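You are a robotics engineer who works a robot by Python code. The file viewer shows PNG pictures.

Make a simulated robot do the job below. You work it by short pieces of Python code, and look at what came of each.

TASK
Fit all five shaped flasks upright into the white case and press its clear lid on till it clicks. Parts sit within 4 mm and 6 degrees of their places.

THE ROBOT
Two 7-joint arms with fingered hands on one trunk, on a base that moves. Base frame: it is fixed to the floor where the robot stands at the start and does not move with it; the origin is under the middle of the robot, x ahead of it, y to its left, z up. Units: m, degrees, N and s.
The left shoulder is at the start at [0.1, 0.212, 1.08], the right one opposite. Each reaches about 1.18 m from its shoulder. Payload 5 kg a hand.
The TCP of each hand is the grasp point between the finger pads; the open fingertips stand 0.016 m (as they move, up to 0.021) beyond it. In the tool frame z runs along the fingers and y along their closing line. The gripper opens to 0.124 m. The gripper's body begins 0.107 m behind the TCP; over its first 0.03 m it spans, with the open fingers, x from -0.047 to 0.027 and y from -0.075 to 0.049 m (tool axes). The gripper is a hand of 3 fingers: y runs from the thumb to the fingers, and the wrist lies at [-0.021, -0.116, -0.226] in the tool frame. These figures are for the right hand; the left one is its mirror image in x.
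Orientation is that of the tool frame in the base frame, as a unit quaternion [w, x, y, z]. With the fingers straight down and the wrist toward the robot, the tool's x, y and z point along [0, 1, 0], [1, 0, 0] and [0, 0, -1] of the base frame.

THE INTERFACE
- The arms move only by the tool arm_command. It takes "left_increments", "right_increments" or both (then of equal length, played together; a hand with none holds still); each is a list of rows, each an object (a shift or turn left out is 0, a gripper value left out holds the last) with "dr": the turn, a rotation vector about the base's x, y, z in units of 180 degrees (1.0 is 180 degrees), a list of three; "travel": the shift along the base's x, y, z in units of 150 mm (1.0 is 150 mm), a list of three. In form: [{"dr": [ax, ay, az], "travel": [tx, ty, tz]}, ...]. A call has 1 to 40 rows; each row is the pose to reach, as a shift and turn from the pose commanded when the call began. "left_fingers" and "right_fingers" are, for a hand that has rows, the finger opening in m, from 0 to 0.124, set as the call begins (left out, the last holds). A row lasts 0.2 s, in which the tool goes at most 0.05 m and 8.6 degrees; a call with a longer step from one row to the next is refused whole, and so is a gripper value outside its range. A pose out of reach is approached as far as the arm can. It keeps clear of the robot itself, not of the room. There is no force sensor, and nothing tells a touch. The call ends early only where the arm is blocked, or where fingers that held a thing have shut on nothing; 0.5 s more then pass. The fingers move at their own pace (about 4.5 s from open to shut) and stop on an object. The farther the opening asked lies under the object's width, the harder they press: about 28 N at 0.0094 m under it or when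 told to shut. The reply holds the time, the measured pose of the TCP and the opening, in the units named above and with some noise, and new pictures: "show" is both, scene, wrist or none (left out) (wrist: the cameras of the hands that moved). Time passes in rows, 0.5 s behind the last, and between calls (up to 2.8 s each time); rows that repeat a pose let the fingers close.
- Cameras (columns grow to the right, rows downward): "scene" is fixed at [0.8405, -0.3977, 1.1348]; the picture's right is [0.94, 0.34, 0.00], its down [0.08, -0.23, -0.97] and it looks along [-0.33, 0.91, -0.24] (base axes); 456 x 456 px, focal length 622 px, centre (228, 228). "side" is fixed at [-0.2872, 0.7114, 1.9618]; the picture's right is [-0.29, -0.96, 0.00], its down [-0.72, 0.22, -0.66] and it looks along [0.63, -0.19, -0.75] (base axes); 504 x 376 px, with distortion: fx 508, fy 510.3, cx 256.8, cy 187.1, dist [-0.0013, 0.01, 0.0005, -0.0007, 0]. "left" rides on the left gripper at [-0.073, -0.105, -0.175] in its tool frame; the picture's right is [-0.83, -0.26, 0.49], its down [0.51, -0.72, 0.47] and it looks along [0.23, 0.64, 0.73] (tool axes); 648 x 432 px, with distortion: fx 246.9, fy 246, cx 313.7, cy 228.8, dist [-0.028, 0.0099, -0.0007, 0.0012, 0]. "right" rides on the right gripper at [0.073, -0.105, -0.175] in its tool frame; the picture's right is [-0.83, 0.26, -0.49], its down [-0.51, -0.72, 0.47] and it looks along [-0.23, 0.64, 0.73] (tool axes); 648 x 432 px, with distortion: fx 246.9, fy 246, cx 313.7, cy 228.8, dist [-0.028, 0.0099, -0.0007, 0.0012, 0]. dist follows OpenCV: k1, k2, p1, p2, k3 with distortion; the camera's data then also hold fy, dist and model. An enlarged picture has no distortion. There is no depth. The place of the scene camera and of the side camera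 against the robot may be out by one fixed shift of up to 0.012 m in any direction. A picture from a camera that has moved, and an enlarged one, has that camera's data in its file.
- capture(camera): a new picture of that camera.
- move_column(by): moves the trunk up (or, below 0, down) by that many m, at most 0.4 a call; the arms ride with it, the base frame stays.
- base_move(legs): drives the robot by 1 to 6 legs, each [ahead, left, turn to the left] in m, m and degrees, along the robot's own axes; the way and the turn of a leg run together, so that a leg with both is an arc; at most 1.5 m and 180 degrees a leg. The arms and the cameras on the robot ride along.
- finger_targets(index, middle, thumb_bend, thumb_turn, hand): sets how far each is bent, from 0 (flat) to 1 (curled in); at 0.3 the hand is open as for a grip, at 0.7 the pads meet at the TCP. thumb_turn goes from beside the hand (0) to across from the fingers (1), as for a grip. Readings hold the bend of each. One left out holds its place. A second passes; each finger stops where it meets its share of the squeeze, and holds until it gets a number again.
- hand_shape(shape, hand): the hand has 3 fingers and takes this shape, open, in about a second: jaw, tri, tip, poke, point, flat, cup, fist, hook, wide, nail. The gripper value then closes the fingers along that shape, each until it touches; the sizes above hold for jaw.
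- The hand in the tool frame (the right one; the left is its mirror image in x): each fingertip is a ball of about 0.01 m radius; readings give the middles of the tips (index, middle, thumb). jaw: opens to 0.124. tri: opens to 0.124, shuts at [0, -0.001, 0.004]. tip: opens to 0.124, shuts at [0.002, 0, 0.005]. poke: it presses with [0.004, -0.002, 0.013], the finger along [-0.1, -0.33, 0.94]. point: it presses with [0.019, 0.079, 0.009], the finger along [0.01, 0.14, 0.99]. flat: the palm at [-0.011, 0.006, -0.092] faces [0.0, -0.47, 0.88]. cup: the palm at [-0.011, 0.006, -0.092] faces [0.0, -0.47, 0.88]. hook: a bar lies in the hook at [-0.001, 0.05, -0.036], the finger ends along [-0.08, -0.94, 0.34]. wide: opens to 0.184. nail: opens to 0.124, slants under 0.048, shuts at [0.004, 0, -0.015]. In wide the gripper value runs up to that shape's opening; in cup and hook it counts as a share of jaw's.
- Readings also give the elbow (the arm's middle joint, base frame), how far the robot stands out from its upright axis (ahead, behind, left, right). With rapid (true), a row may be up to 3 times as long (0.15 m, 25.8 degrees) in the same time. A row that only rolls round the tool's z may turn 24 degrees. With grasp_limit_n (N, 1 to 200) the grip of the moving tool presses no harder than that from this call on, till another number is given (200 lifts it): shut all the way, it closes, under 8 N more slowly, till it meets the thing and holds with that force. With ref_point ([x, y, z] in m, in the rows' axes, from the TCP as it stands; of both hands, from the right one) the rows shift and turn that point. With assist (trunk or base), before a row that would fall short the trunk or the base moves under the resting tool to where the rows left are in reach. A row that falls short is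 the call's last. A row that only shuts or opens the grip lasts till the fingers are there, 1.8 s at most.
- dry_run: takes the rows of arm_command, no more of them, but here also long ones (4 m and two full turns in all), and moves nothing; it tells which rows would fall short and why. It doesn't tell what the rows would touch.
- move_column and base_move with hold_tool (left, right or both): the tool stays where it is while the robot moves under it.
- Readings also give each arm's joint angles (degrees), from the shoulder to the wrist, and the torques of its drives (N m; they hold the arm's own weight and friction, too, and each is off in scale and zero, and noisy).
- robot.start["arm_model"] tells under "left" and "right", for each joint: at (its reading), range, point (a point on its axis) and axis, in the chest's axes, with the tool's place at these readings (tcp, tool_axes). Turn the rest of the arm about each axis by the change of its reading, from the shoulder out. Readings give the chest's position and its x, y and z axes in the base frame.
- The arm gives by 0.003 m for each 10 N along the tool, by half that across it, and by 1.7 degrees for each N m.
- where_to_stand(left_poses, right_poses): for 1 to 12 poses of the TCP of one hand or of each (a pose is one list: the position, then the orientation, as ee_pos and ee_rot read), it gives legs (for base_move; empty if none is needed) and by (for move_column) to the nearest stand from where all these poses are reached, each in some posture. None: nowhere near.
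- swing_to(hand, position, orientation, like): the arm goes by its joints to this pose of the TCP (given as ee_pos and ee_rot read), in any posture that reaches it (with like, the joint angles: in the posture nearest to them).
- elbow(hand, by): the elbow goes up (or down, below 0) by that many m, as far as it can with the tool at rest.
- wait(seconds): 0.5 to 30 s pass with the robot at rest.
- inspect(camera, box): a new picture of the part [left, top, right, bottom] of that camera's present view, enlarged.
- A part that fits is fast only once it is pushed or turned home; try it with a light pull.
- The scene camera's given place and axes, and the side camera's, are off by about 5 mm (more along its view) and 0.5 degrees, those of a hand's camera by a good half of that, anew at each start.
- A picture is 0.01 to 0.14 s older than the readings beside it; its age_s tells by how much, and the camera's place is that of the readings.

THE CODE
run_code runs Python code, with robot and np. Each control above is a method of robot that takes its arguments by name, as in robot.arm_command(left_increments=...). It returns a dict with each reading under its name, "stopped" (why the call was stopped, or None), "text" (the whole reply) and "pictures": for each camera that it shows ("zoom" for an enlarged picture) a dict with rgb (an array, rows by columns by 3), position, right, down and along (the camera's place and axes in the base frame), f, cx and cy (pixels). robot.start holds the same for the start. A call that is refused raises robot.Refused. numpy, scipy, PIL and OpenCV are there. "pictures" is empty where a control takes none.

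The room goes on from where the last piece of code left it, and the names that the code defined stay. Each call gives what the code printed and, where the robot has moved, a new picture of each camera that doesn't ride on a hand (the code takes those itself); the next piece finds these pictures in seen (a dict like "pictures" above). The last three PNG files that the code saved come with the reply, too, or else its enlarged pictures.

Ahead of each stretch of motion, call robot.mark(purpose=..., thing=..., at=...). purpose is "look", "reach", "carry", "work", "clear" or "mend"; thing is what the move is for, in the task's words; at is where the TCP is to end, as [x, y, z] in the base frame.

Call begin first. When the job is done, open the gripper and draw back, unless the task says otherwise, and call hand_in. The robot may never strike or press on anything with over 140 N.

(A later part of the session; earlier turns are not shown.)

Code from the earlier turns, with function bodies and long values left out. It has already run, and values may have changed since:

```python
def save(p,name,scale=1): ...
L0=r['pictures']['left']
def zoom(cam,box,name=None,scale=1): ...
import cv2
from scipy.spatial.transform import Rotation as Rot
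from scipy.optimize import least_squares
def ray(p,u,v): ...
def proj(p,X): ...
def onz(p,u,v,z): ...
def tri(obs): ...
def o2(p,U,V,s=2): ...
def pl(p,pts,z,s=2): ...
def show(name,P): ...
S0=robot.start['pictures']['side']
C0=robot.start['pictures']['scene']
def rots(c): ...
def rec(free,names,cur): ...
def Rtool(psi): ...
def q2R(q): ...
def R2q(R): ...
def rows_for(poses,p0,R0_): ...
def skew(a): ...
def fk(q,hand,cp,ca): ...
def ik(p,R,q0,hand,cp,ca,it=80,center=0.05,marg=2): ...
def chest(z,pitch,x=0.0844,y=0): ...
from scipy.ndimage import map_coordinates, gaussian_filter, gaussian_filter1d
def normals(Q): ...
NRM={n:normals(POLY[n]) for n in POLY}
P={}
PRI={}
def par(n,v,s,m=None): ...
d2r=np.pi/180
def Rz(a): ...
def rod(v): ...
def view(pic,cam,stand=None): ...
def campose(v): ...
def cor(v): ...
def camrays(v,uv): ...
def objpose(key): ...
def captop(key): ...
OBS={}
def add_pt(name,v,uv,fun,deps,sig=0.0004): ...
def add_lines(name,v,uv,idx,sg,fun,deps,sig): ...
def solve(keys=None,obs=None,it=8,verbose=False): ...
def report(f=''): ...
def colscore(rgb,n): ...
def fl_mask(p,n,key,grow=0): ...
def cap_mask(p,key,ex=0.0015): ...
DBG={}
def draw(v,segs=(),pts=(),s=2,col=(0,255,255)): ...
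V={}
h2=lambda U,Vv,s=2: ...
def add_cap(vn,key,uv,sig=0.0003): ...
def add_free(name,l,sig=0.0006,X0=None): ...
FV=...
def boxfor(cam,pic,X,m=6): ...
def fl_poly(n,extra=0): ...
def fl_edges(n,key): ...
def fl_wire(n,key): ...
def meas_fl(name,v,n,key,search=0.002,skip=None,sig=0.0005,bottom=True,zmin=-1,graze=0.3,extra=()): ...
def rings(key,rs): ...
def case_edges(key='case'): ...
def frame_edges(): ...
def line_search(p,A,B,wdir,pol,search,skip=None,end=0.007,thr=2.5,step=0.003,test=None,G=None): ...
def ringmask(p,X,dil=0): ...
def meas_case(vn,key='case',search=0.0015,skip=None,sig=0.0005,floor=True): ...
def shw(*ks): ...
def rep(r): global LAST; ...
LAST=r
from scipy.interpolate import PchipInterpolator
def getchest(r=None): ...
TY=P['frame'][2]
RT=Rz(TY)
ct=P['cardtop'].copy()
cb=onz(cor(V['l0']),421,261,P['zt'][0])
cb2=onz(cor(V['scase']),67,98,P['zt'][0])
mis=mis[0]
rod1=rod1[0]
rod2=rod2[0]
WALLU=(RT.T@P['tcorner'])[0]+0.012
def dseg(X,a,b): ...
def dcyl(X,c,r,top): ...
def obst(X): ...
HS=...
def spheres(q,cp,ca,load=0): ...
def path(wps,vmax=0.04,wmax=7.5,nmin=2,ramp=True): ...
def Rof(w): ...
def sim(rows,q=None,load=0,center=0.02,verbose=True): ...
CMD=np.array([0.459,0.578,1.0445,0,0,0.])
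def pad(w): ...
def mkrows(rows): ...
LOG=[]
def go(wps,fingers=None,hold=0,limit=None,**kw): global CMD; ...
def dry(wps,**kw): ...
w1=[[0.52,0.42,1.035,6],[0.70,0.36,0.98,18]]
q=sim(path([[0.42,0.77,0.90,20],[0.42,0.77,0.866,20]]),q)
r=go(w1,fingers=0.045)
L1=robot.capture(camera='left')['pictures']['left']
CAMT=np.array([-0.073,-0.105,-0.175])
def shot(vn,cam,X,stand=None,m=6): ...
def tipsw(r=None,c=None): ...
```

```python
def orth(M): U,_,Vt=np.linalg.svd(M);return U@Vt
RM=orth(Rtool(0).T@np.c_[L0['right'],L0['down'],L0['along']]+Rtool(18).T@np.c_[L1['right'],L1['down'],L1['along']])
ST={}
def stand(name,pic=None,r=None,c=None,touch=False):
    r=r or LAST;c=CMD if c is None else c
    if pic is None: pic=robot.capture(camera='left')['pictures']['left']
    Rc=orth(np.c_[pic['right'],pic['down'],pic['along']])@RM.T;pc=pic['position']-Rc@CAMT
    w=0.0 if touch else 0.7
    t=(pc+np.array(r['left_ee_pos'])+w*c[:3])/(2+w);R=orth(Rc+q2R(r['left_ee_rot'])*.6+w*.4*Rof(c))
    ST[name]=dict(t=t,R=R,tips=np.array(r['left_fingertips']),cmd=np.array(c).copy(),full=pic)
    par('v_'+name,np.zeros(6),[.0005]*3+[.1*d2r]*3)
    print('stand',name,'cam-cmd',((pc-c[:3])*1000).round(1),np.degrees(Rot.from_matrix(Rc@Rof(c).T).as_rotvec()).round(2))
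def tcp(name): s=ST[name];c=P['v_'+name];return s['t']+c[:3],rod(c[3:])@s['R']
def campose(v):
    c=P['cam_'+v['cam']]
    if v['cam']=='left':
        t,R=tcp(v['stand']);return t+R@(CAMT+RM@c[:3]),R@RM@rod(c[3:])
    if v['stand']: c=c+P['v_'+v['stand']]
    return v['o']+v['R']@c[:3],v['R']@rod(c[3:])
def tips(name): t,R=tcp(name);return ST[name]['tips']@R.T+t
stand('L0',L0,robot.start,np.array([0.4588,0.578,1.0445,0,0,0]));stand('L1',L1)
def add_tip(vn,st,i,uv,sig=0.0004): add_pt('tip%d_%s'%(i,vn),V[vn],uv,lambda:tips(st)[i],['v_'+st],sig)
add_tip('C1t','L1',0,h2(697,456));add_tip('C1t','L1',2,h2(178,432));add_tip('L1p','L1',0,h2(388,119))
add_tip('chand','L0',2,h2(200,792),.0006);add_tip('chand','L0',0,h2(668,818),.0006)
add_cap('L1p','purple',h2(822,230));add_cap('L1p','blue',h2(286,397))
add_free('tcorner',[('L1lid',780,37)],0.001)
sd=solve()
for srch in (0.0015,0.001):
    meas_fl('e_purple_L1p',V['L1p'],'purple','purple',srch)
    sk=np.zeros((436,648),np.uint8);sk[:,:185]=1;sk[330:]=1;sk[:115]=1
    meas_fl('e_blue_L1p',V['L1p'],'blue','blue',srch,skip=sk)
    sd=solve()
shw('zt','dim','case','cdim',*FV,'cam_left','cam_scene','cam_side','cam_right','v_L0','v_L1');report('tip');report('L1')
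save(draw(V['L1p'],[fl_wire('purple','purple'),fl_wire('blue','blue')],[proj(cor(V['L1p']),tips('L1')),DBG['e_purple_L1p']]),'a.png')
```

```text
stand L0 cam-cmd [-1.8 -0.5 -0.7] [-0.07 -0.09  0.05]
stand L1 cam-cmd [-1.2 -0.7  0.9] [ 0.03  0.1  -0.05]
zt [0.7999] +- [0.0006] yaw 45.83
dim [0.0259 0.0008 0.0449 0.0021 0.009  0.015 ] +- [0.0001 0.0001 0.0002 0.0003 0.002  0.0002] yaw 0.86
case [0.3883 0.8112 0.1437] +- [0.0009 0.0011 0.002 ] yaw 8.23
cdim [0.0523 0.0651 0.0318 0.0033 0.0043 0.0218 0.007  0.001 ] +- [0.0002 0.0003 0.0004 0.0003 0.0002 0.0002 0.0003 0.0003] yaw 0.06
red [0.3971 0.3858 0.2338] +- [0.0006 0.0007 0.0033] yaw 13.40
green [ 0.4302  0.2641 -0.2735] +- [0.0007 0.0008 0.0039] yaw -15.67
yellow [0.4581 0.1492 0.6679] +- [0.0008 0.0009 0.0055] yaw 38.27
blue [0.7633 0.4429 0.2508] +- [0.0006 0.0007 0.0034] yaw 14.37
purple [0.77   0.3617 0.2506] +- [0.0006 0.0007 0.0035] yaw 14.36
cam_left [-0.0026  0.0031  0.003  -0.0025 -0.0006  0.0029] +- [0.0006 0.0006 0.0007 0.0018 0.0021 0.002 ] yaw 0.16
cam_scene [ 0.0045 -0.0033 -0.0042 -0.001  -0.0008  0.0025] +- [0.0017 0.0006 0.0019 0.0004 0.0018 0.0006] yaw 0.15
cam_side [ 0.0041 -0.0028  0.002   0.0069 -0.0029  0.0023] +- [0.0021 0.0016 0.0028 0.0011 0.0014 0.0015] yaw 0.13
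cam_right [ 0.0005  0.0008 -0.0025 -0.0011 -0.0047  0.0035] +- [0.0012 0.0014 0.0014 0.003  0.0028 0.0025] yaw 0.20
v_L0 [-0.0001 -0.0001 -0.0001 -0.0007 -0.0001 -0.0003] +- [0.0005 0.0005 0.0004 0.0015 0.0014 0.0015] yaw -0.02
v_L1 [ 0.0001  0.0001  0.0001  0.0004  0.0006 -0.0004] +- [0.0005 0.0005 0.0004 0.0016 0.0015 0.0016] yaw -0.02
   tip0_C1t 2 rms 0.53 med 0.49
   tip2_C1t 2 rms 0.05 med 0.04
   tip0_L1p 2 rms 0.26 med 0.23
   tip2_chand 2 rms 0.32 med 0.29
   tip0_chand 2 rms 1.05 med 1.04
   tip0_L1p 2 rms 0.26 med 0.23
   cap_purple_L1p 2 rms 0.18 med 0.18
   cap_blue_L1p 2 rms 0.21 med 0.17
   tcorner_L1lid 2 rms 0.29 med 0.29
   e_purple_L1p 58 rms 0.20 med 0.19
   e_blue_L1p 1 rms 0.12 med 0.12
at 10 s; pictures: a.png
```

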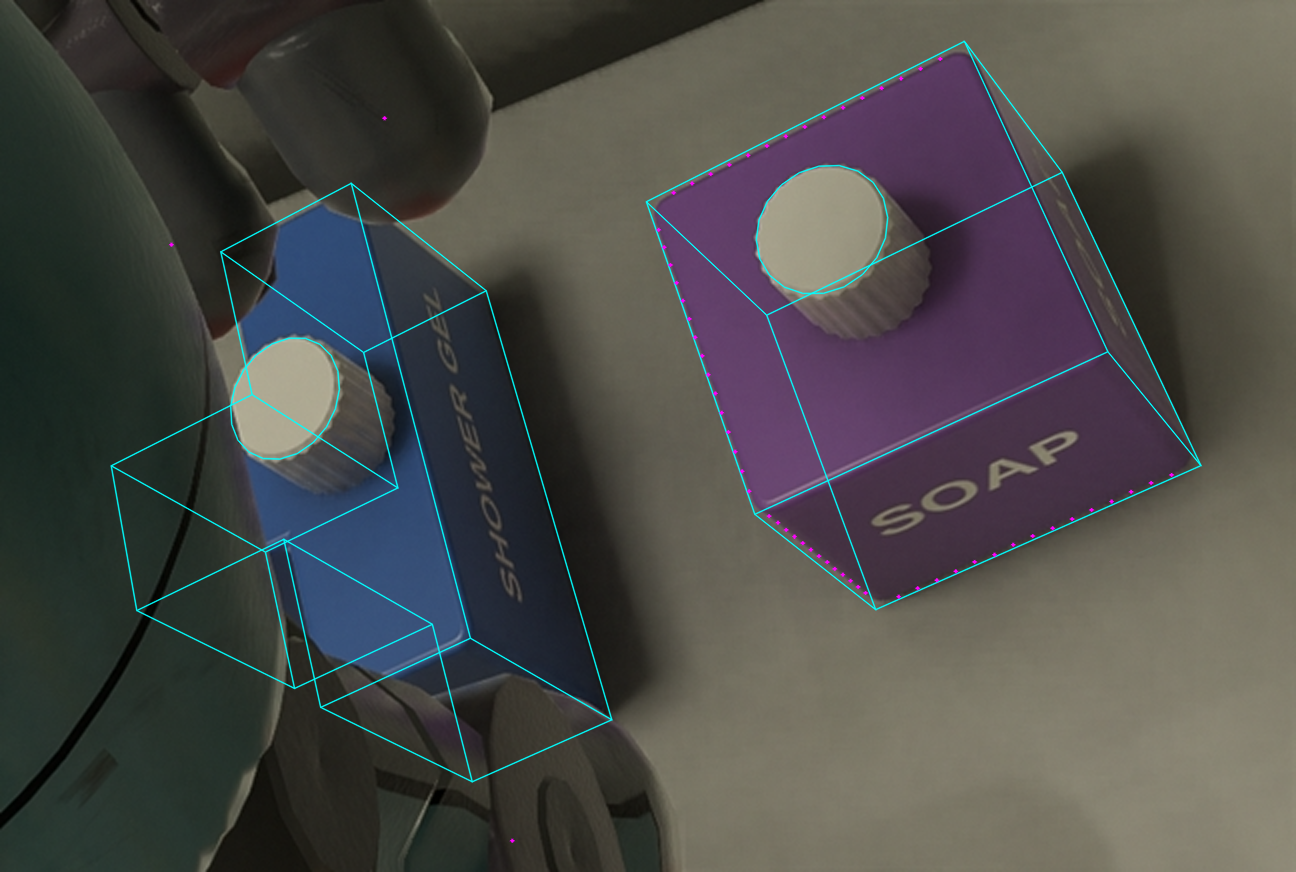

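```python
PRI['zt']=(np.array([0.8]),np.array([0.0003]));PRI['dim']=(np.array([.026,.0009,.045,.002,.009,.015]),np.array([.00003,.0003,.0001,.0002,.0002,.0001]))
OBS.pop('e_blue_L1p');sd=solve();shw('dim','cdim','case','purple')
GO=np.array([0.0037,0.0018,0.0])
def grasp_pose(key,psi,z=0.8617):
    c=captop(key);t=c-Rtool(psi)@GO;return np.array([t[0],t[1],z,psi,0,0])
BIAS=np.array([-0.0008,-0.0003,0.0004,0,0,0])
g=grasp_pose('purple',20)-BIAS;print(g)
wp=[g+[-.008,0,.05,0,0,0],g]
sim(path([CMD]+wp,vmax=0.03))
r=go(wp,fingers=0.036,vmax=0.03)
stand('L2')
shot('L2p','left',np.r_[fl_wire('purple','purple')[0],tipsw()],'L2')
shot('C2p','scene',np.r_[fl_wire('purple','purple')[0][:4],tipsw()],m=12)
save(draw(V['L2p'],[fl_wire('purple','purple')],[proj(cor(V['L2p']),tips('L2'))]),'a.png')
save(draw(V['C2p'],[fl_wire('purple','purple')],[proj(cor(V['C2p']),tips('L2'))]),'b.png')
```

```text
dim [0.026  0.0009 0.045  0.0021 0.009  0.015 ] +- [0.     0.0001 0.0001 0.0001 0.0002 0.0001] yaw 0.86
cdim [0.0524 0.0652 0.0318 0.0033 0.0043 0.0219 0.007  0.001 ] +- [0.0002 0.0003 0.0004 0.0003 0.0002 0.0002 0.0003 0.0003] yaw 0.06
case [0.388  0.8116 0.1438] +- [0.0008 0.0009 0.002 ] yaw 8.24
purple [0.7702 0.3616 0.2509] +- [0.0005 0.0007 0.0035] yaw 14.37
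[ 0.7706  0.3578  0.8613 20.      0.      0.    ]
8 rows; margin 32 err 0.0000 {'card': (0.08, 'f55', 7), 'mister': (0.044, 'f0', 7), 'rods': (0.152, 'f55', 7), 'wall': (0.014, 'hand3', 6)} q [ 41.  38. -33.  88.  21. -71.  47.] elbow [0.24 0.49 1.06]
stopped: None | t 12.1 pos [0.77, 0.3587, 0.8624] rot [-0.001, 0.574, 0.819, 0.001] gap 0.0353
  q [40.0, 37.6, -31.7, 87.9, 20.2, -71.1, 46.0] elbow [0.2382, 0.4886, 1.0493] chest [-0.0078, 0.0009, 1.3726] 
  tips [[-0.0083, 0.0287, 0.0052], [0.015, 0.0279, 0.0049], [0.0007, -0.0286, 0.0033]] [0.58, 0.59, 0.59, 1.0] 
  tq [45.81, 20.62, 20.05, 7.67, -1.08, 1.55, 0.06]
  rows 8 cmd [ 0.7706  0.3578  0.8613 20.      0.      0.    ] err mm [-0.6  0.9  1.1] deg [ 0.16  0.03 -0.05]
stand L2 cam-cmd [-0.8 -0.1  1.9] [ 0.13 -0.24  0.13]
at 12 s; pictures: scene, side, a.png, b.png
```

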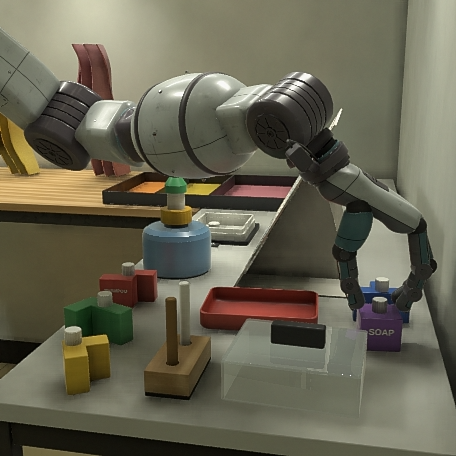

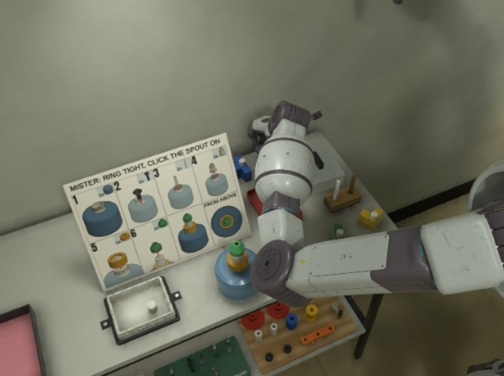

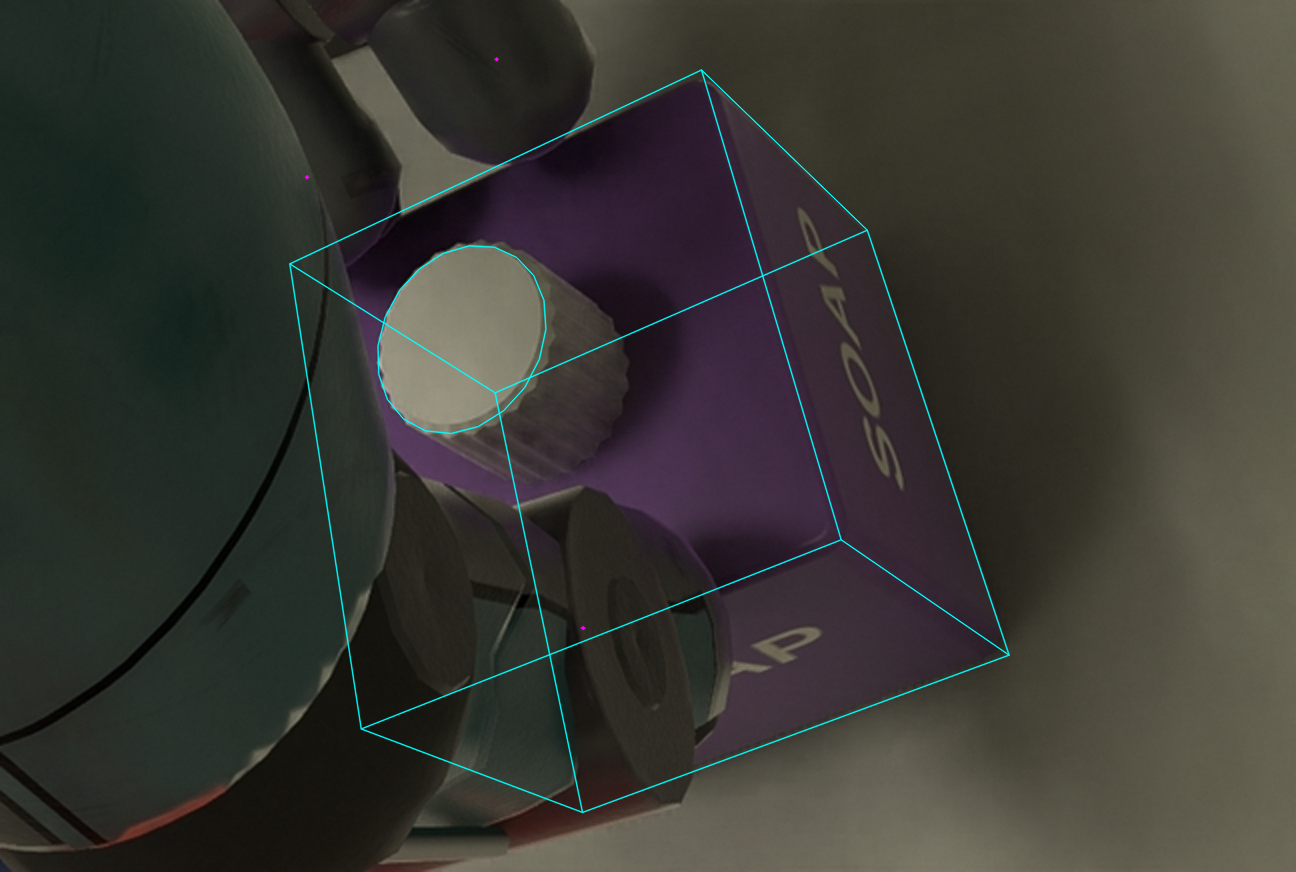

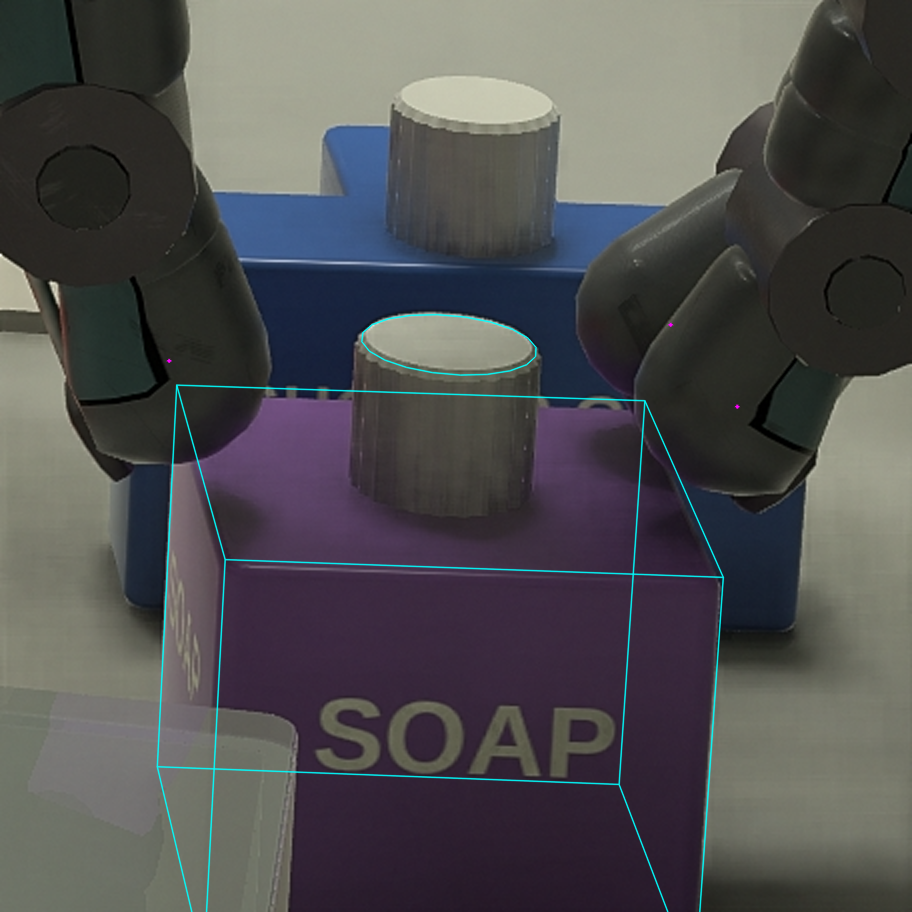

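```python
PRI['dim']=(np.array([.026,.0009,.0445,.002,.009,.0155]),np.array([.00003,.0003,.001,.0005,.0002,.001]))
add_cap('L2p','purple',h2(463,335));add_cap('C2p','purple',h2(447,343))
add_tip('C2p','L2',2,h2(170,362));add_tip('C2p','L2',0,h2(728,402));add_tip('C2p','L2',1,h2(667,310));
for srch in (0.0015,0.001):
    for vn in('L2p','C2p'): print(meas_fl('e_purple_'+vn,V[vn],'purple','purple',srch))
    for n,l in FV.items():
        for vn in l: meas_fl('e_%s_%s'%(n,vn),V[vn],n,n,srch)
    sd=solve()
shw('dim','zt','v_L2','cam_left');report('2p')
t,R=tcp('L2');print('tcp',t,'cap top in tool',R.T@(captop('purple')-t),'tips z over body',tips('L2')[:,2]-P['zt'][0]-P['dim'][2])
```

```text
11
29
9
28
dim [0.026  0.0009 0.045  0.0021 0.009  0.015 ] +- [0.     0.0001 0.0002 0.0003 0.0002 0.0001] yaw 0.86
zt [0.7998] +- [0.0002] yaw 45.83
v_L2 [-0.0002  0.0001  0.0001  0.0002 -0.0001  0.0001] +- [0.0004 0.0004 0.0003 0.0017 0.0017 0.0017] yaw 0.00
cam_left [-0.0026  0.0031  0.0026 -0.0021 -0.0004  0.0027] +- [0.0006 0.0005 0.0006 0.0017 0.0019 0.0019] yaw 0.16
   cap_purple_L2p 2 rms 0.10 med 0.09
   cap_purple_C2p 2 rms 0.13 med 0.13
   tip2_C2p 2 rms 0.45 med 0.45
   tip0_C2p 2 rms 0.38 med 0.32
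   tip1_C2p 2 rms 0.87 med 0.63
   e_purple_L2p 9 rms 0.23 med 0.17
   e_purple_C2p 28 rms 0.21 med 0.16
tcp [0.7699 0.3582 0.8626] cap top in tool [0.0028 0.0016 0.0028] tips z over body [0.0126 0.013  0.0144]
at 12 s; pictures: none, as the robot has not moved
```

```python
g=CMD.copy();g[:3]+=Rof(CMD)@[-0.0008,0,0]+[0,0,-0.0014]
r=go([g],fingers=0.0,limit=20,nmin=1,hold=6)
stand('L3',touch=True)
shot('L3p','left',np.r_[fl_wire('purple','purple')[0],tipsw()],'L3')
shot('C3p','scene',np.r_[fl_wire('purple','purple')[0],tipsw()],m=10)
save(draw(V['L3p'],[fl_wire('purple','purple')],[proj(cor(V['L3p']),tips('L3'))]),'a.png')
save(draw(V['C3p'],[fl_wire('purple','purple')],[proj(cor(V['C3p']),tips('L3'))]),'b.png')
```

```text
stopped: None | t 14.0 pos [0.7702, 0.3572, 0.8608] rot [-0.001, 0.574, 0.819, 0.001] gap 0.0064
  q [40.0, 37.5, -31.7, 87.8, 20.0, -71.1, 46.1] elbow [0.241, 0.4853, 1.0513] chest [-0.0079, 0.0009, 1.3726] 
  tips [[-0.0092, 0.0078, 0.0048], [0.0145, 0.0148, 0.0048], [0.0003, -0.0147, 0.0041]] [0.7, 0.66, 0.67, 1.0] 
  tq [45.62, 20.16, 19.19, 7.03, -1.14, 1.37, 0.14]
  rows 7 cmd [ 0.7708  0.357   0.8599 20.      0.      0.    ] err mm [-0.6  0.2  0.9] deg [ 0.16  0.03 -0.05]
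stand L3 cam-cmd [-1.4 -1.5  1.6] [ 0.1  -0.14  0.23]
at 14 s; pictures: scene, side, a.png, b.png
```

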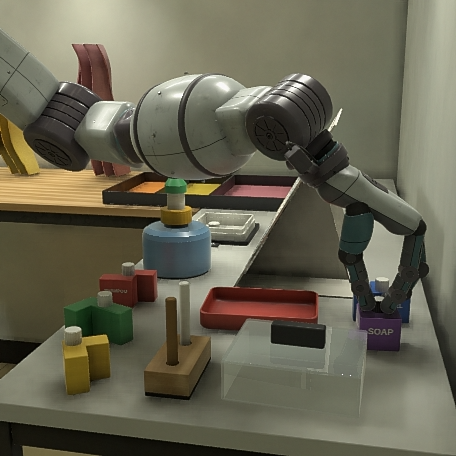

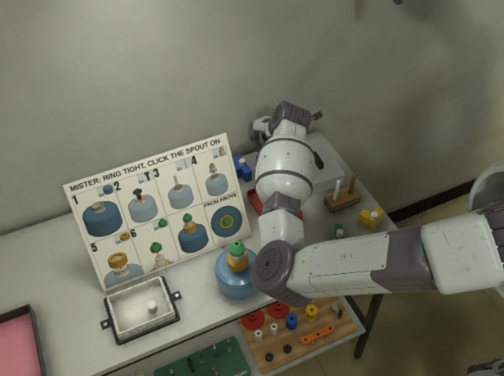

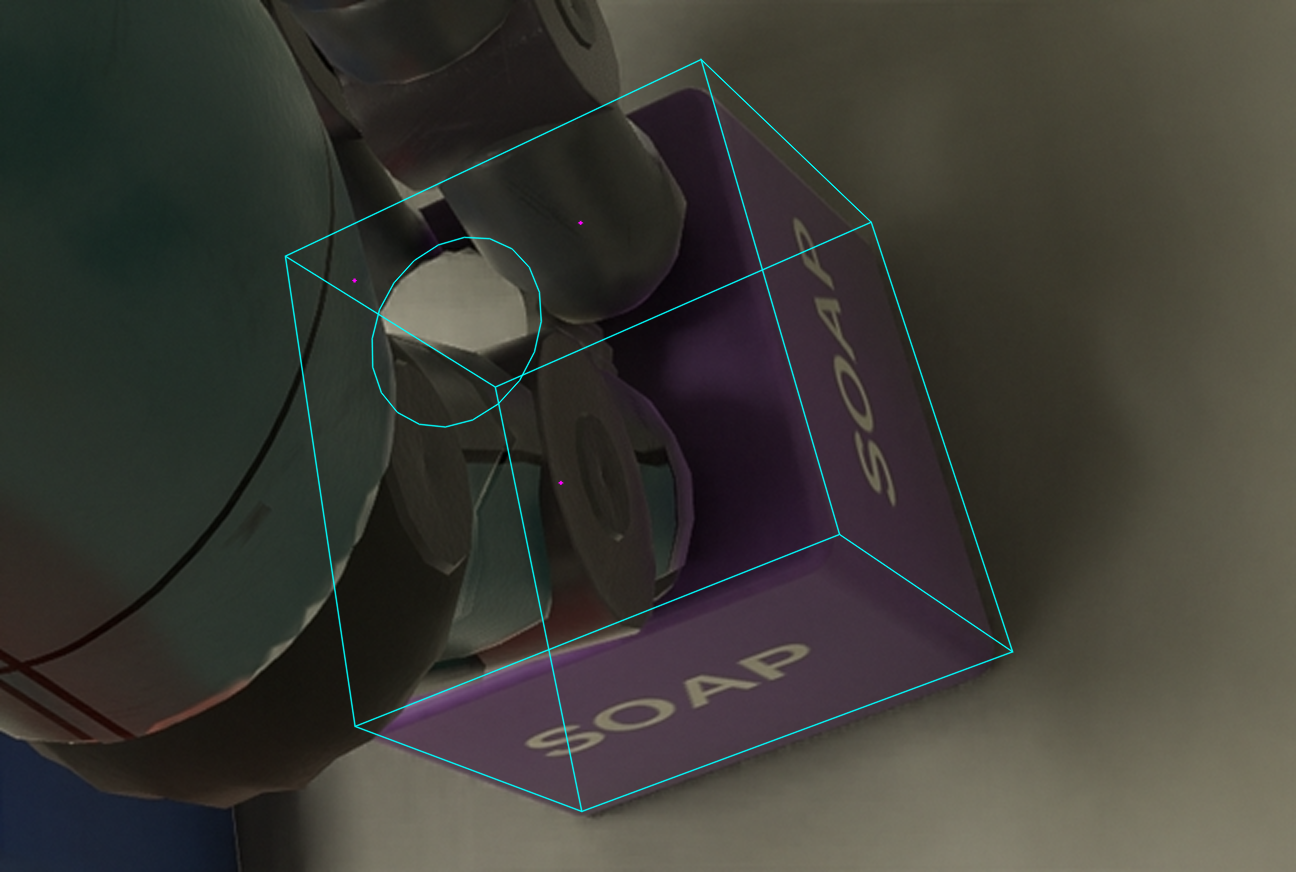

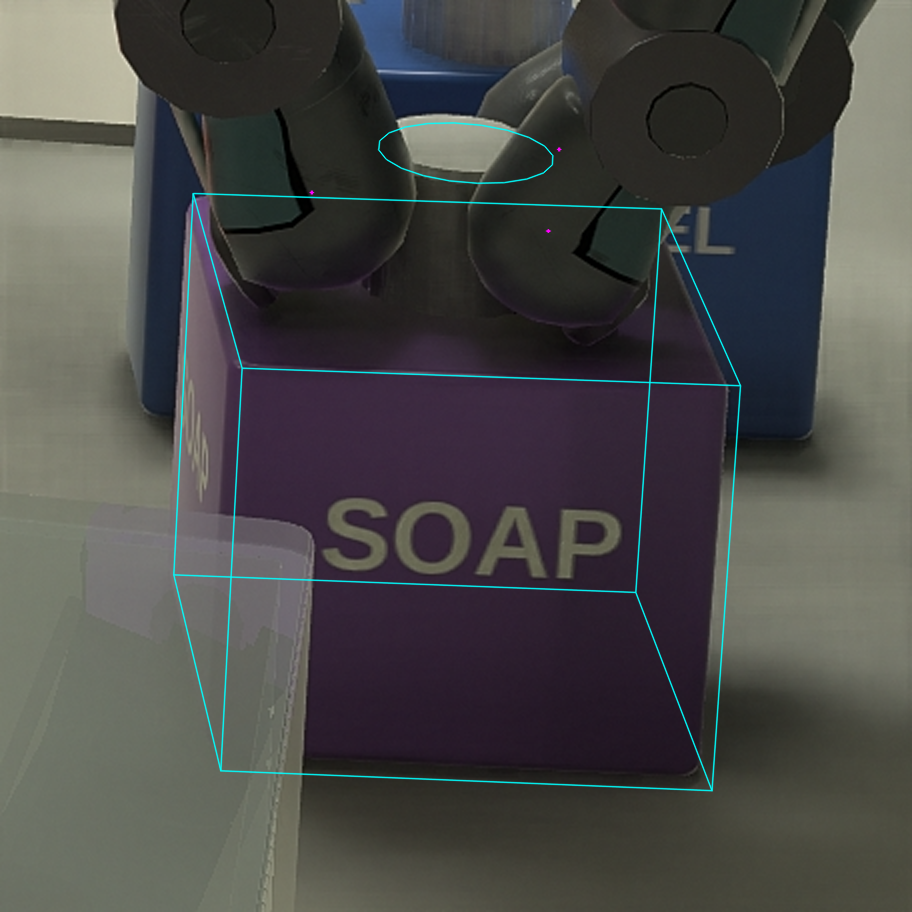

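```python
robot.mark(purpose='carry',thing='purple flask',at=[0.42,0.773,0.865])
r=go([CMD+[-.004,0,0.03,0,0,0]],vmax=0.02)
stand('L4')
t3,R3=tcp('L3');t4,R4=tcp('L4')
par('purple_4',np.r_[objpose('purple')[0]+t4-t3+[-.002,.002,0],0,0,P['purple'][2]],[.01]*3+[.1]*3)
shot('L4p','left',np.r_[fl_wire('purple','purple_4')[0],tipsw()],'L4')
shot('C4p','scene',np.r_[fl_wire('purple','purple_4')[0],tipsw()],m=10)
for srch in (0.003,0.0015,0.001):
    for vn in('L4p','C4p'): print(meas_fl('e_purple_'+vn,V[vn],'purple','purple_4',srch),end=' ')
    sd=solve(['purple_4','v_L4'])
shw('purple_4');print(np.degrees(P['purple_4'][3:]));report('4p')
save(draw(V['L4p'],[fl_wire('purple','purple_4')],[DBG['e_purple_L4p']]),'a.png')
save(draw(V['C4p'],[fl_wire('purple','purple_4')],[DBG['e_purple_C4p']]),'b.png')
```

```text
stopped: None | t 15.5 pos [0.7655, 0.3553, 0.8908] rot [-0.001, 0.574, 0.819, 0.001] gap 0.0068
  q [40.6, 38.5, -30.8, 90.7, 21.1, -74.2, 45.9] elbow [0.2399, 0.4953, 1.0579] chest [-0.0077, 0.0009, 1.3726] 
  tips [[-0.0088, 0.0076, 0.0037], [0.0164, 0.0151, 0.0051], [0.0001, -0.0152, 0.0025]] [0.7, 0.67, 0.67, 1.0] 
  tq [47.27, 20.19, 19.87, 7.22, -1.02, 1.37, 0.09]
  rows 5 cmd [ 0.7668  0.357   0.8899 20.      0.      0.    ] err mm [-1.3 -1.7  0.9] deg [ 0.16  0.03 -0.05]
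stand L4 cam-cmd [-1.3 -0.1 -0. ] [ 0.07 -0.11  0.28]
2 31 0 30 0 30 purple_4 [ 0.766   0.3656  0.8291  0.0082 -0.0032  0.2366] +- [0.0012 0.0083 0.0042 0.0756 0.0138 0.0407] yaw 13.56
[ 0.4721 -0.1848 13.5577]
   e_purple_C4p 30 rms 0.07 med 0.03
at 15 s; pictures: scene, side, a.png, b.png
```

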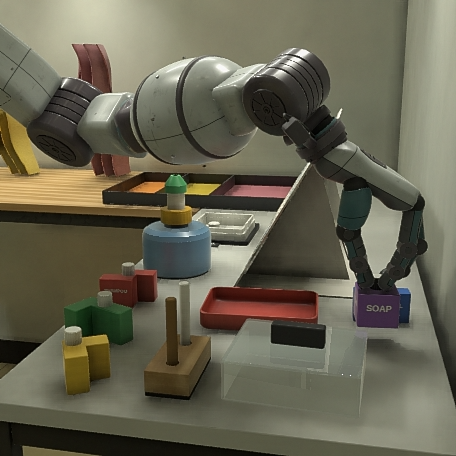

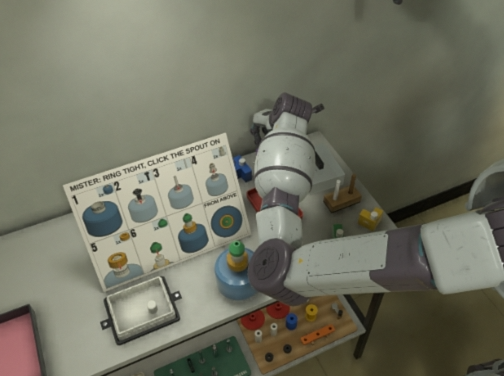

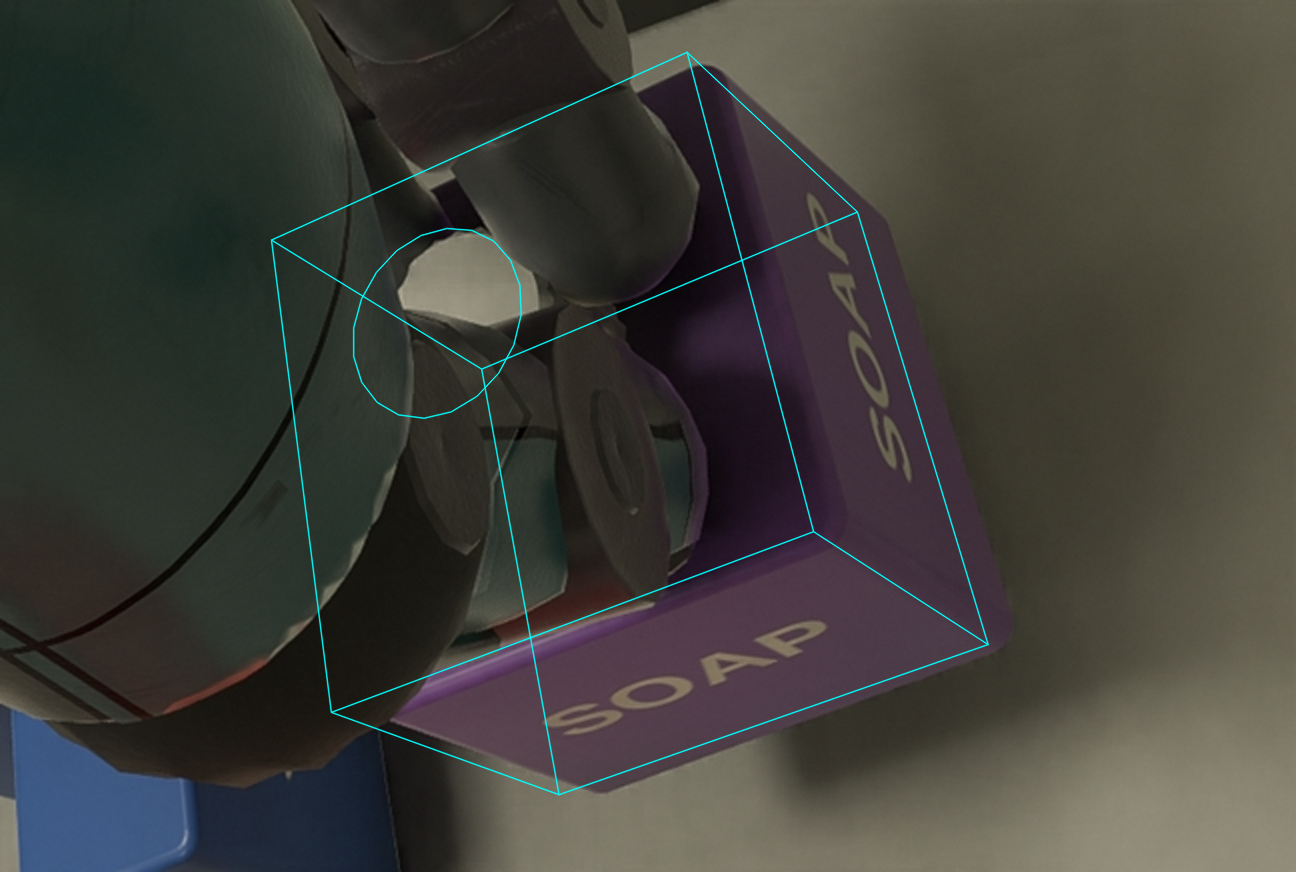

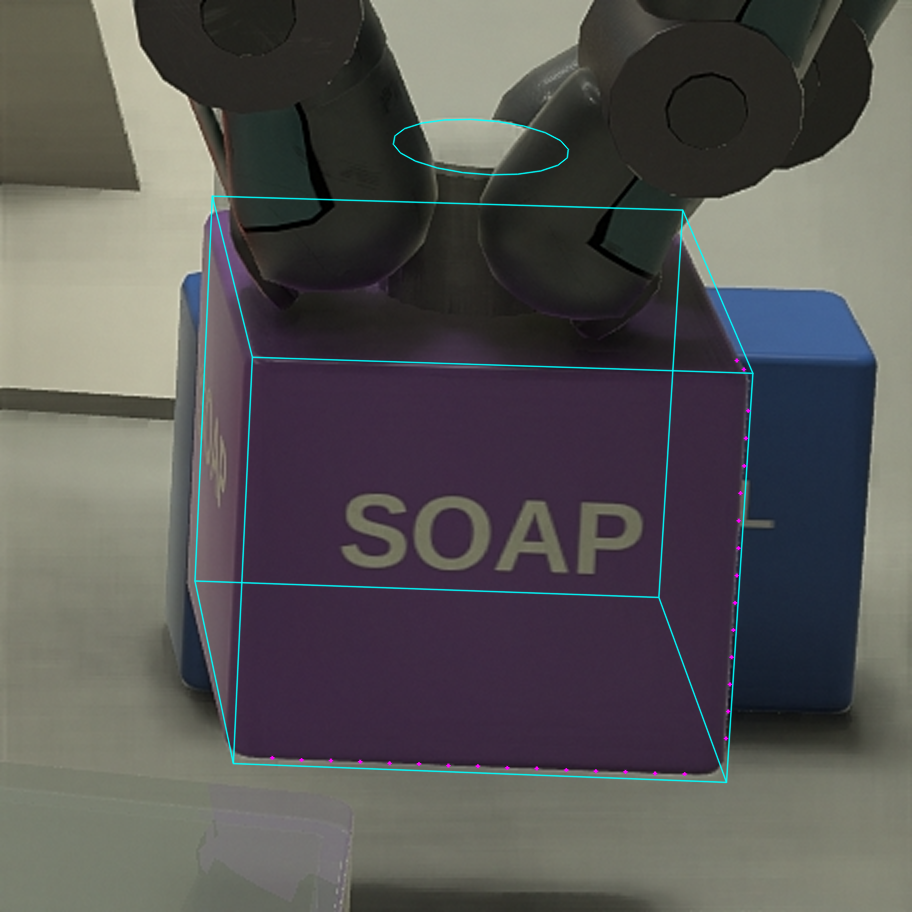

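```python
HUE={'red':358,'green':143,'yellow':42,'blue':219,'purple':283}
def colscore(rgb,n):
    wb=np.array([160,156,133.]) if rgb.shape[1]>600 else np.array([150,152,136.])
    im=gaussian_filter(rgb.astype(np.float32),(0.8,0.8,0))/255*(wb.min()/wb).astype(np.float32)
    hsv=cv2.cvtColor(im,cv2.COLOR_RGB2HSV);dh=np.abs((hsv[...,0]-HUE[n]+180)%360-180)
    tol={'red':20,'green':30,'yellow':17,'blue':22,'purple':35}[n];s0={'red':.22,'green':.2,'yellow':.35,'blue':.22,'purple':.17}[n]
    return ((dh<tol)&(hsv[...,1]>s0)&(hsv[...,2]>0.05)).astype(np.float32)
def meas_fl(name,v,n,key,search=0.002,skip=None,sig=0.0005,bottom=True,zmin=-1,graze=0.15,extra=()):
    p=cor(v);rgb=p['rgb'];Hh,W=rgb.shape[:2];S=colscore(rgb,n);G=rgb.astype(np.float32)
    A,B,r=fl_edges(n,key);m=len(A)//3;t,R=objpose(key);o=p['position']
    N=np.c_[NRM[n],np.zeros(m)]@R.T;up=R[:,2]
    M=fl_mask(p,n,key)|cap_mask(p,key)
    uv=[];idx=[];sg=[]
    for e in range(3*m):
        i=e%m;n1=N[i];n2=[up,-up,N[i-1]][e//m];dv=(o-A[e])/np.linalg.norm(o-A[e])
        if e//m==1 and not bottom: continue
        if (n1@dv)*(n2@dv)>=0 or max(n1@dv,n2@dv)<graze: continue
        if e//m==2 and np.cross(N[i-1],N[i])@up<0: continue
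        L=np.linalg.norm(B[e]-A[e]);got=[]
        for s in np.arange(0.001,L,0.002):
            X=A[e]+(B[e]-A[e])*s/L
            if X[2]<zmin: continue
            w=np.cross(X-o,B[e]-A[e]);w/=np.linalg.norm(w);sgn=np.sign(w@(n1+n2));w*=sgn
            u0,u1,u2=proj(p,[X+w*r,X+w*(r+0.001),X+w*r+(B[e]-A[e])/L*0.001]);tg=(u2-u0)/np.linalg.norm(u2-u0);nn=np.array([-tg[1],tg[0]]);k=(u1-u0)@nn
            if k<0: nn=-nn;k=-k
            if not(4<u0[0]<W-5 and 4<u0[1]<Hh-5): continue
            uo=np.clip(np.round(u0+nn*k*2.5).astype(int),0,[W-1,Hh-1]);ui=np.round(u0).astype(int)
            if M[uo[1],uo[0]] or M[ui[1],ui[0]] or (skip is not None and skip[ui[1],ui[0]]): continue
            w_=max(search*1000*k,3);xs=np.arange(-w_-6,w_+6,0.25)
            pts=u0+xs[:,None,None]*nn+np.array([-2,-1,0,1,2])[None,:,None]*tg
            sc=map_coordinates(S,[pts[...,1],pts[...,0]],order=1,mode='nearest').mean(1)
            ds=-gaussian_filter1d(sc,6,order=1);ds[np.abs(xs)>w_+2]=0;j=ds.argmax()
            if ds[j]<0.04: continue
            pr=np.stack([map_coordinates(G[...,c],[pts[...,1],pts[...,0]],order=1,mode='nearest').mean(1) for c in range(3)],1)
            g0=np.linalg.norm(gaussian_filter1d(pr,3,axis=0,order=1),axis=1);gm=g0.copy();gm[(xs-xs[j]>1.5)|(xs-xs[j]<-3)]=0;j=gm.argmax()
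            if abs(xs[j])>w_ or g0[j]*4<2 or g0[j]<max(g0[j-1],g0[j+1]): continue
            got.append((s,xs[j],u0+xs[j]*nn,sgn))
        if len(got)<3: continue
        s_=np.array([g[0] for g in got]);x_=np.array([g[1] for g in got]);best=None
        for a in range(len(got)):
            for b in range(a+1,len(got)):
                sl=(x_[b]-x_[a])/(s_[b]-s_[a])
                if abs(sl)/k/1000>0.12: continue
                inl=np.abs(x_-x_[a]-sl*(s_-s_[a]))<0.7
                if best is None or inl.sum()>best.sum(): best=inl
        if best is None or best.sum()<3: continue
        for g,b in zip(got,best):
            if b: uv.append(g[2]);idx.append(e);sg.append(g[3])
    DBG[name]=np.array(uv)
    if uv: add_lines(name,v,uv,idx,sg,lambda:fl_edges(n,key),[key,'dim','zt','off_'+n]+(['cdim'] if key.endswith('_in') else [])+list(extra),sig)
    else: OBS.pop(name,None)
    return len(uv)
for srch in (0.005,0.0015,0.001):
    for vn in('L4p','C4p'): print(meas_fl('e_purple_'+vn,V[vn],'purple','purple_4',srch),end=' ')
    sd=solve(['purple_4','v_L4'])
shw('purple_4');print(np.degrees(P['purple_4'][3:]));report('4p')
save(draw(V['L4p'],[fl_wire('purple','purple_4')],[DBG['e_purple_L4p']]),'a.png')
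save(draw(V['C4p'],[fl_wire('purple','purple_4')],[DBG['e_purple_C4p']]),'b.png')
t,R=tcp('L4');print('cap top in tool',R.T@(captop('purple_4')-t))
```

```text
71 52 77 54 78 54 purple_4 [ 0.7659  0.3617  0.83   -0.0187 -0.0035  0.2456] +- [0.0002 0.0006 0.0003 0.0115 0.0051 0.0054] yaw 14.07
[-1.0725 -0.1988 14.0702]
   e_purple_C4p 54 rms 0.10 med 0.08
   e_purple_L4p 78 rms 0.10 med 0.05
cap top in tool [0.0061 0.0013 0.0008]
at 15 s; pictures: a.png, b.png
```

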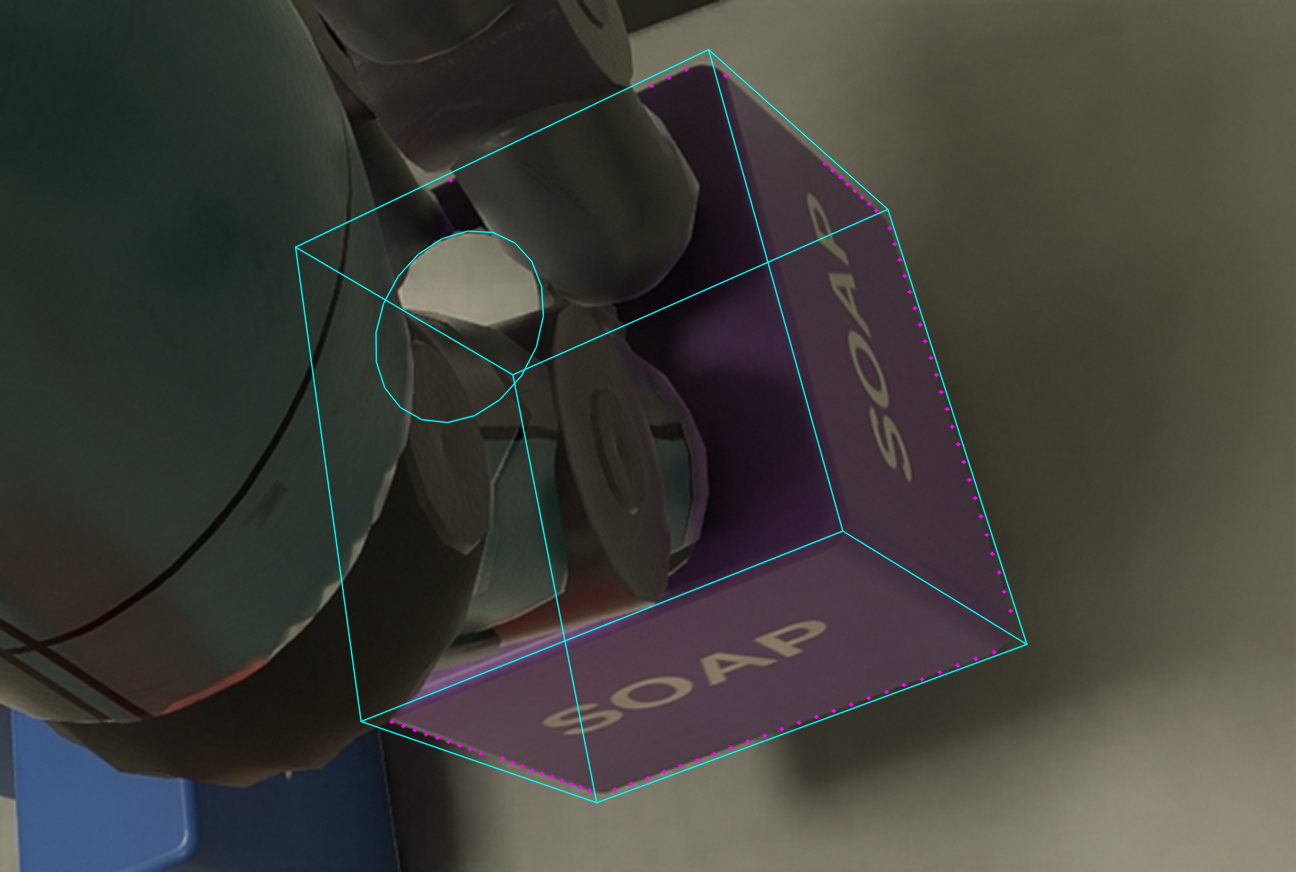

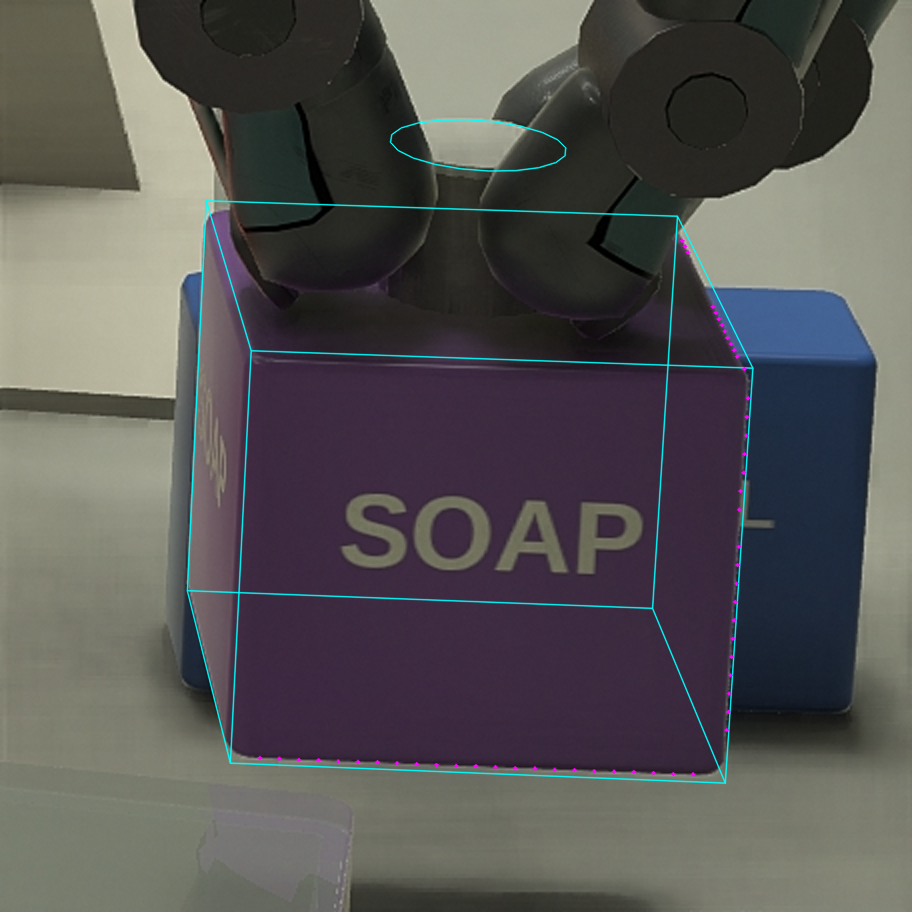

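```python
TGT={'purple':(.026,-.039,0),'blue':(.013,.052,180),'yellow':(.039,0,180),'red':(-.026,.026,90),'green':(-.039,-.026,90)}
OUT={'purple':(.0003,-.0003),'blue':(.0003,.0003),'green':(-.0002,-.0003),'red':(0,0),'yellow':(0,0)}
CASE='case'
def target(n,z):
    t,R=objpose(CASE);Rf=R@Rz(TGT[n][2]*d2r);p=t+R@np.r_[np.array(TGT[n][:2])+OUT[n],0]+Rf@np.r_[P['off_'+n],0];p[2]=z;return p,Rf
def to_w(p,R,psi0):
    f=lambda x:Rot.from_matrix(Rof(np.r_[p,x])@R.T).as_rotvec();return np.r_[p,least_squares(f,[psi0,0,0]).x]
def cmd_for(key,pt,Rt,c=None,psi0=None):
    c=CMD if c is None else c;p,R=objpose(key);D=Rt@R.T
    return to_w(pt+D@(c[:3]+BIAS[:3]-p)-BIAS[:3],D@Rof(c),c[3] if psi0 is None else psi0)
BIAS=np.array([-0.0009,-0.0003,0.0008,0,0,0])
h=cmd_for('purple_4',*target('purple',0.841));print(h)
wp=[[0.745,0.36,0.96,20,0,0],[0.57,0.42,1.045,18,0,0],[0.475,0.59,1.065,17,h[4],h[5]],h+[0,-.02,.09,0,0,0],h]
sim(path([CMD]+wp),load=.04)
r=go(wp)
def moved(key,new,s0,s1):
    t0,R0_=tcp(s0);t1,R1=tcp(s1);p,R=objpose(key);D=R1@R0_.T;p=t1+D@(p-t0);R=D@R
    y0=np.arctan2(R[1,0],R[0,0]);x=least_squares(lambda x:Rot.from_matrix(rod([x[0],x[1],0])@Rz(x[2])@R.T).as_rotvec(),[0,0,y0]).x
    par(new,np.r_[p,x],[.01]*3+[.1]*3)
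def link(k0,s0,k1,s1,st=0.0003,sr=0.004):
    def res():
        t0,R0_=tcp(s0);t1,R1=tcp(s1);p0,Q0=objpose(k0);p1,Q1=objpose(k1)
        return np.r_[(R0_.T@(p0+Q0[:,2]*.057-t0)-R1.T@(p1+Q1[:,2]*.057-t1))/st,Rot.from_matrix((R0_.T@Q0).T@R1.T@Q1).as_rotvec()/sr]
    OBS['link_'+k1]=(res,{k0,k1,'v_'+s0,'v_'+s1},st)
stand('L5');moved('purple_4','purple_5','L4','L5')
CW=lambda:np.r_[frame_edges()[0],case_edges(CASE)[0]]
shot('L5f','left',fl_wire('purple','purple_5')[0],'L5',m=12);shot('L5c','left',CW(),'L5')
shot('C5','scene',np.r_[CW(),fl_wire('purple','purple_5')[0]],m=2);shot('S5','side',CW(),m=2)
for vn,f in zip(('L5c','C5','S5'),'abc'): save(draw(V[vn],[fl_wire('purple','purple_5'),[x[:4] for x in case_edges()[:2]]]),f+'.png')
```

```text
[ 0.4202  0.7706  0.9008 14.1654  1.0871  0.0888]
22 rows; margin 17 err 0.0000 {'card': (0.049, 'load', 21), 'mister': (0.044, 'load', 12), 'rods': (0.156, 'load', 5), 'wall': (0.019, 'hand3', 0)} q [-23.  52.  38.  97.  59. -57.  -3.] elbow [-0.11  0.6   1.12]
stopped: None | t 20.3 pos [0.421, 0.771, 0.9002] rot [-0.007, 0.614, 0.79, 0.009] gap 0.0064
  q [-19.6, 49.1, 38.9, 96.8, 57.4, -59.1, -5.3] elbow [-0.1044, 0.5893, 1.0973] chest [-0.0076, 0.001, 1.3726] 
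  tips [[-0.0088, 0.0081, 0.0046], [0.016, 0.0138, 0.0036], [0.0001, -0.0152, 0.0025]] [0.7, 0.67, 0.67, 1.0] 
  tq [7.97, 42.08, 23.69, 6.16, 0.24, 1.91, 0.12]
  rows 22 cmd [ 0.4202  0.7706  0.9008 14.1654  1.0871  0.0888] err mm [ 0.8  0.4 -0.6] deg [ 0.22 -0.09  0.12]
stand L5 cam-cmd [-0.5 -1.4  0.4] [ 0.08 -0.28  0.15]
at 20 s; pictures: scene, side, a.png, b.png, c.png
```

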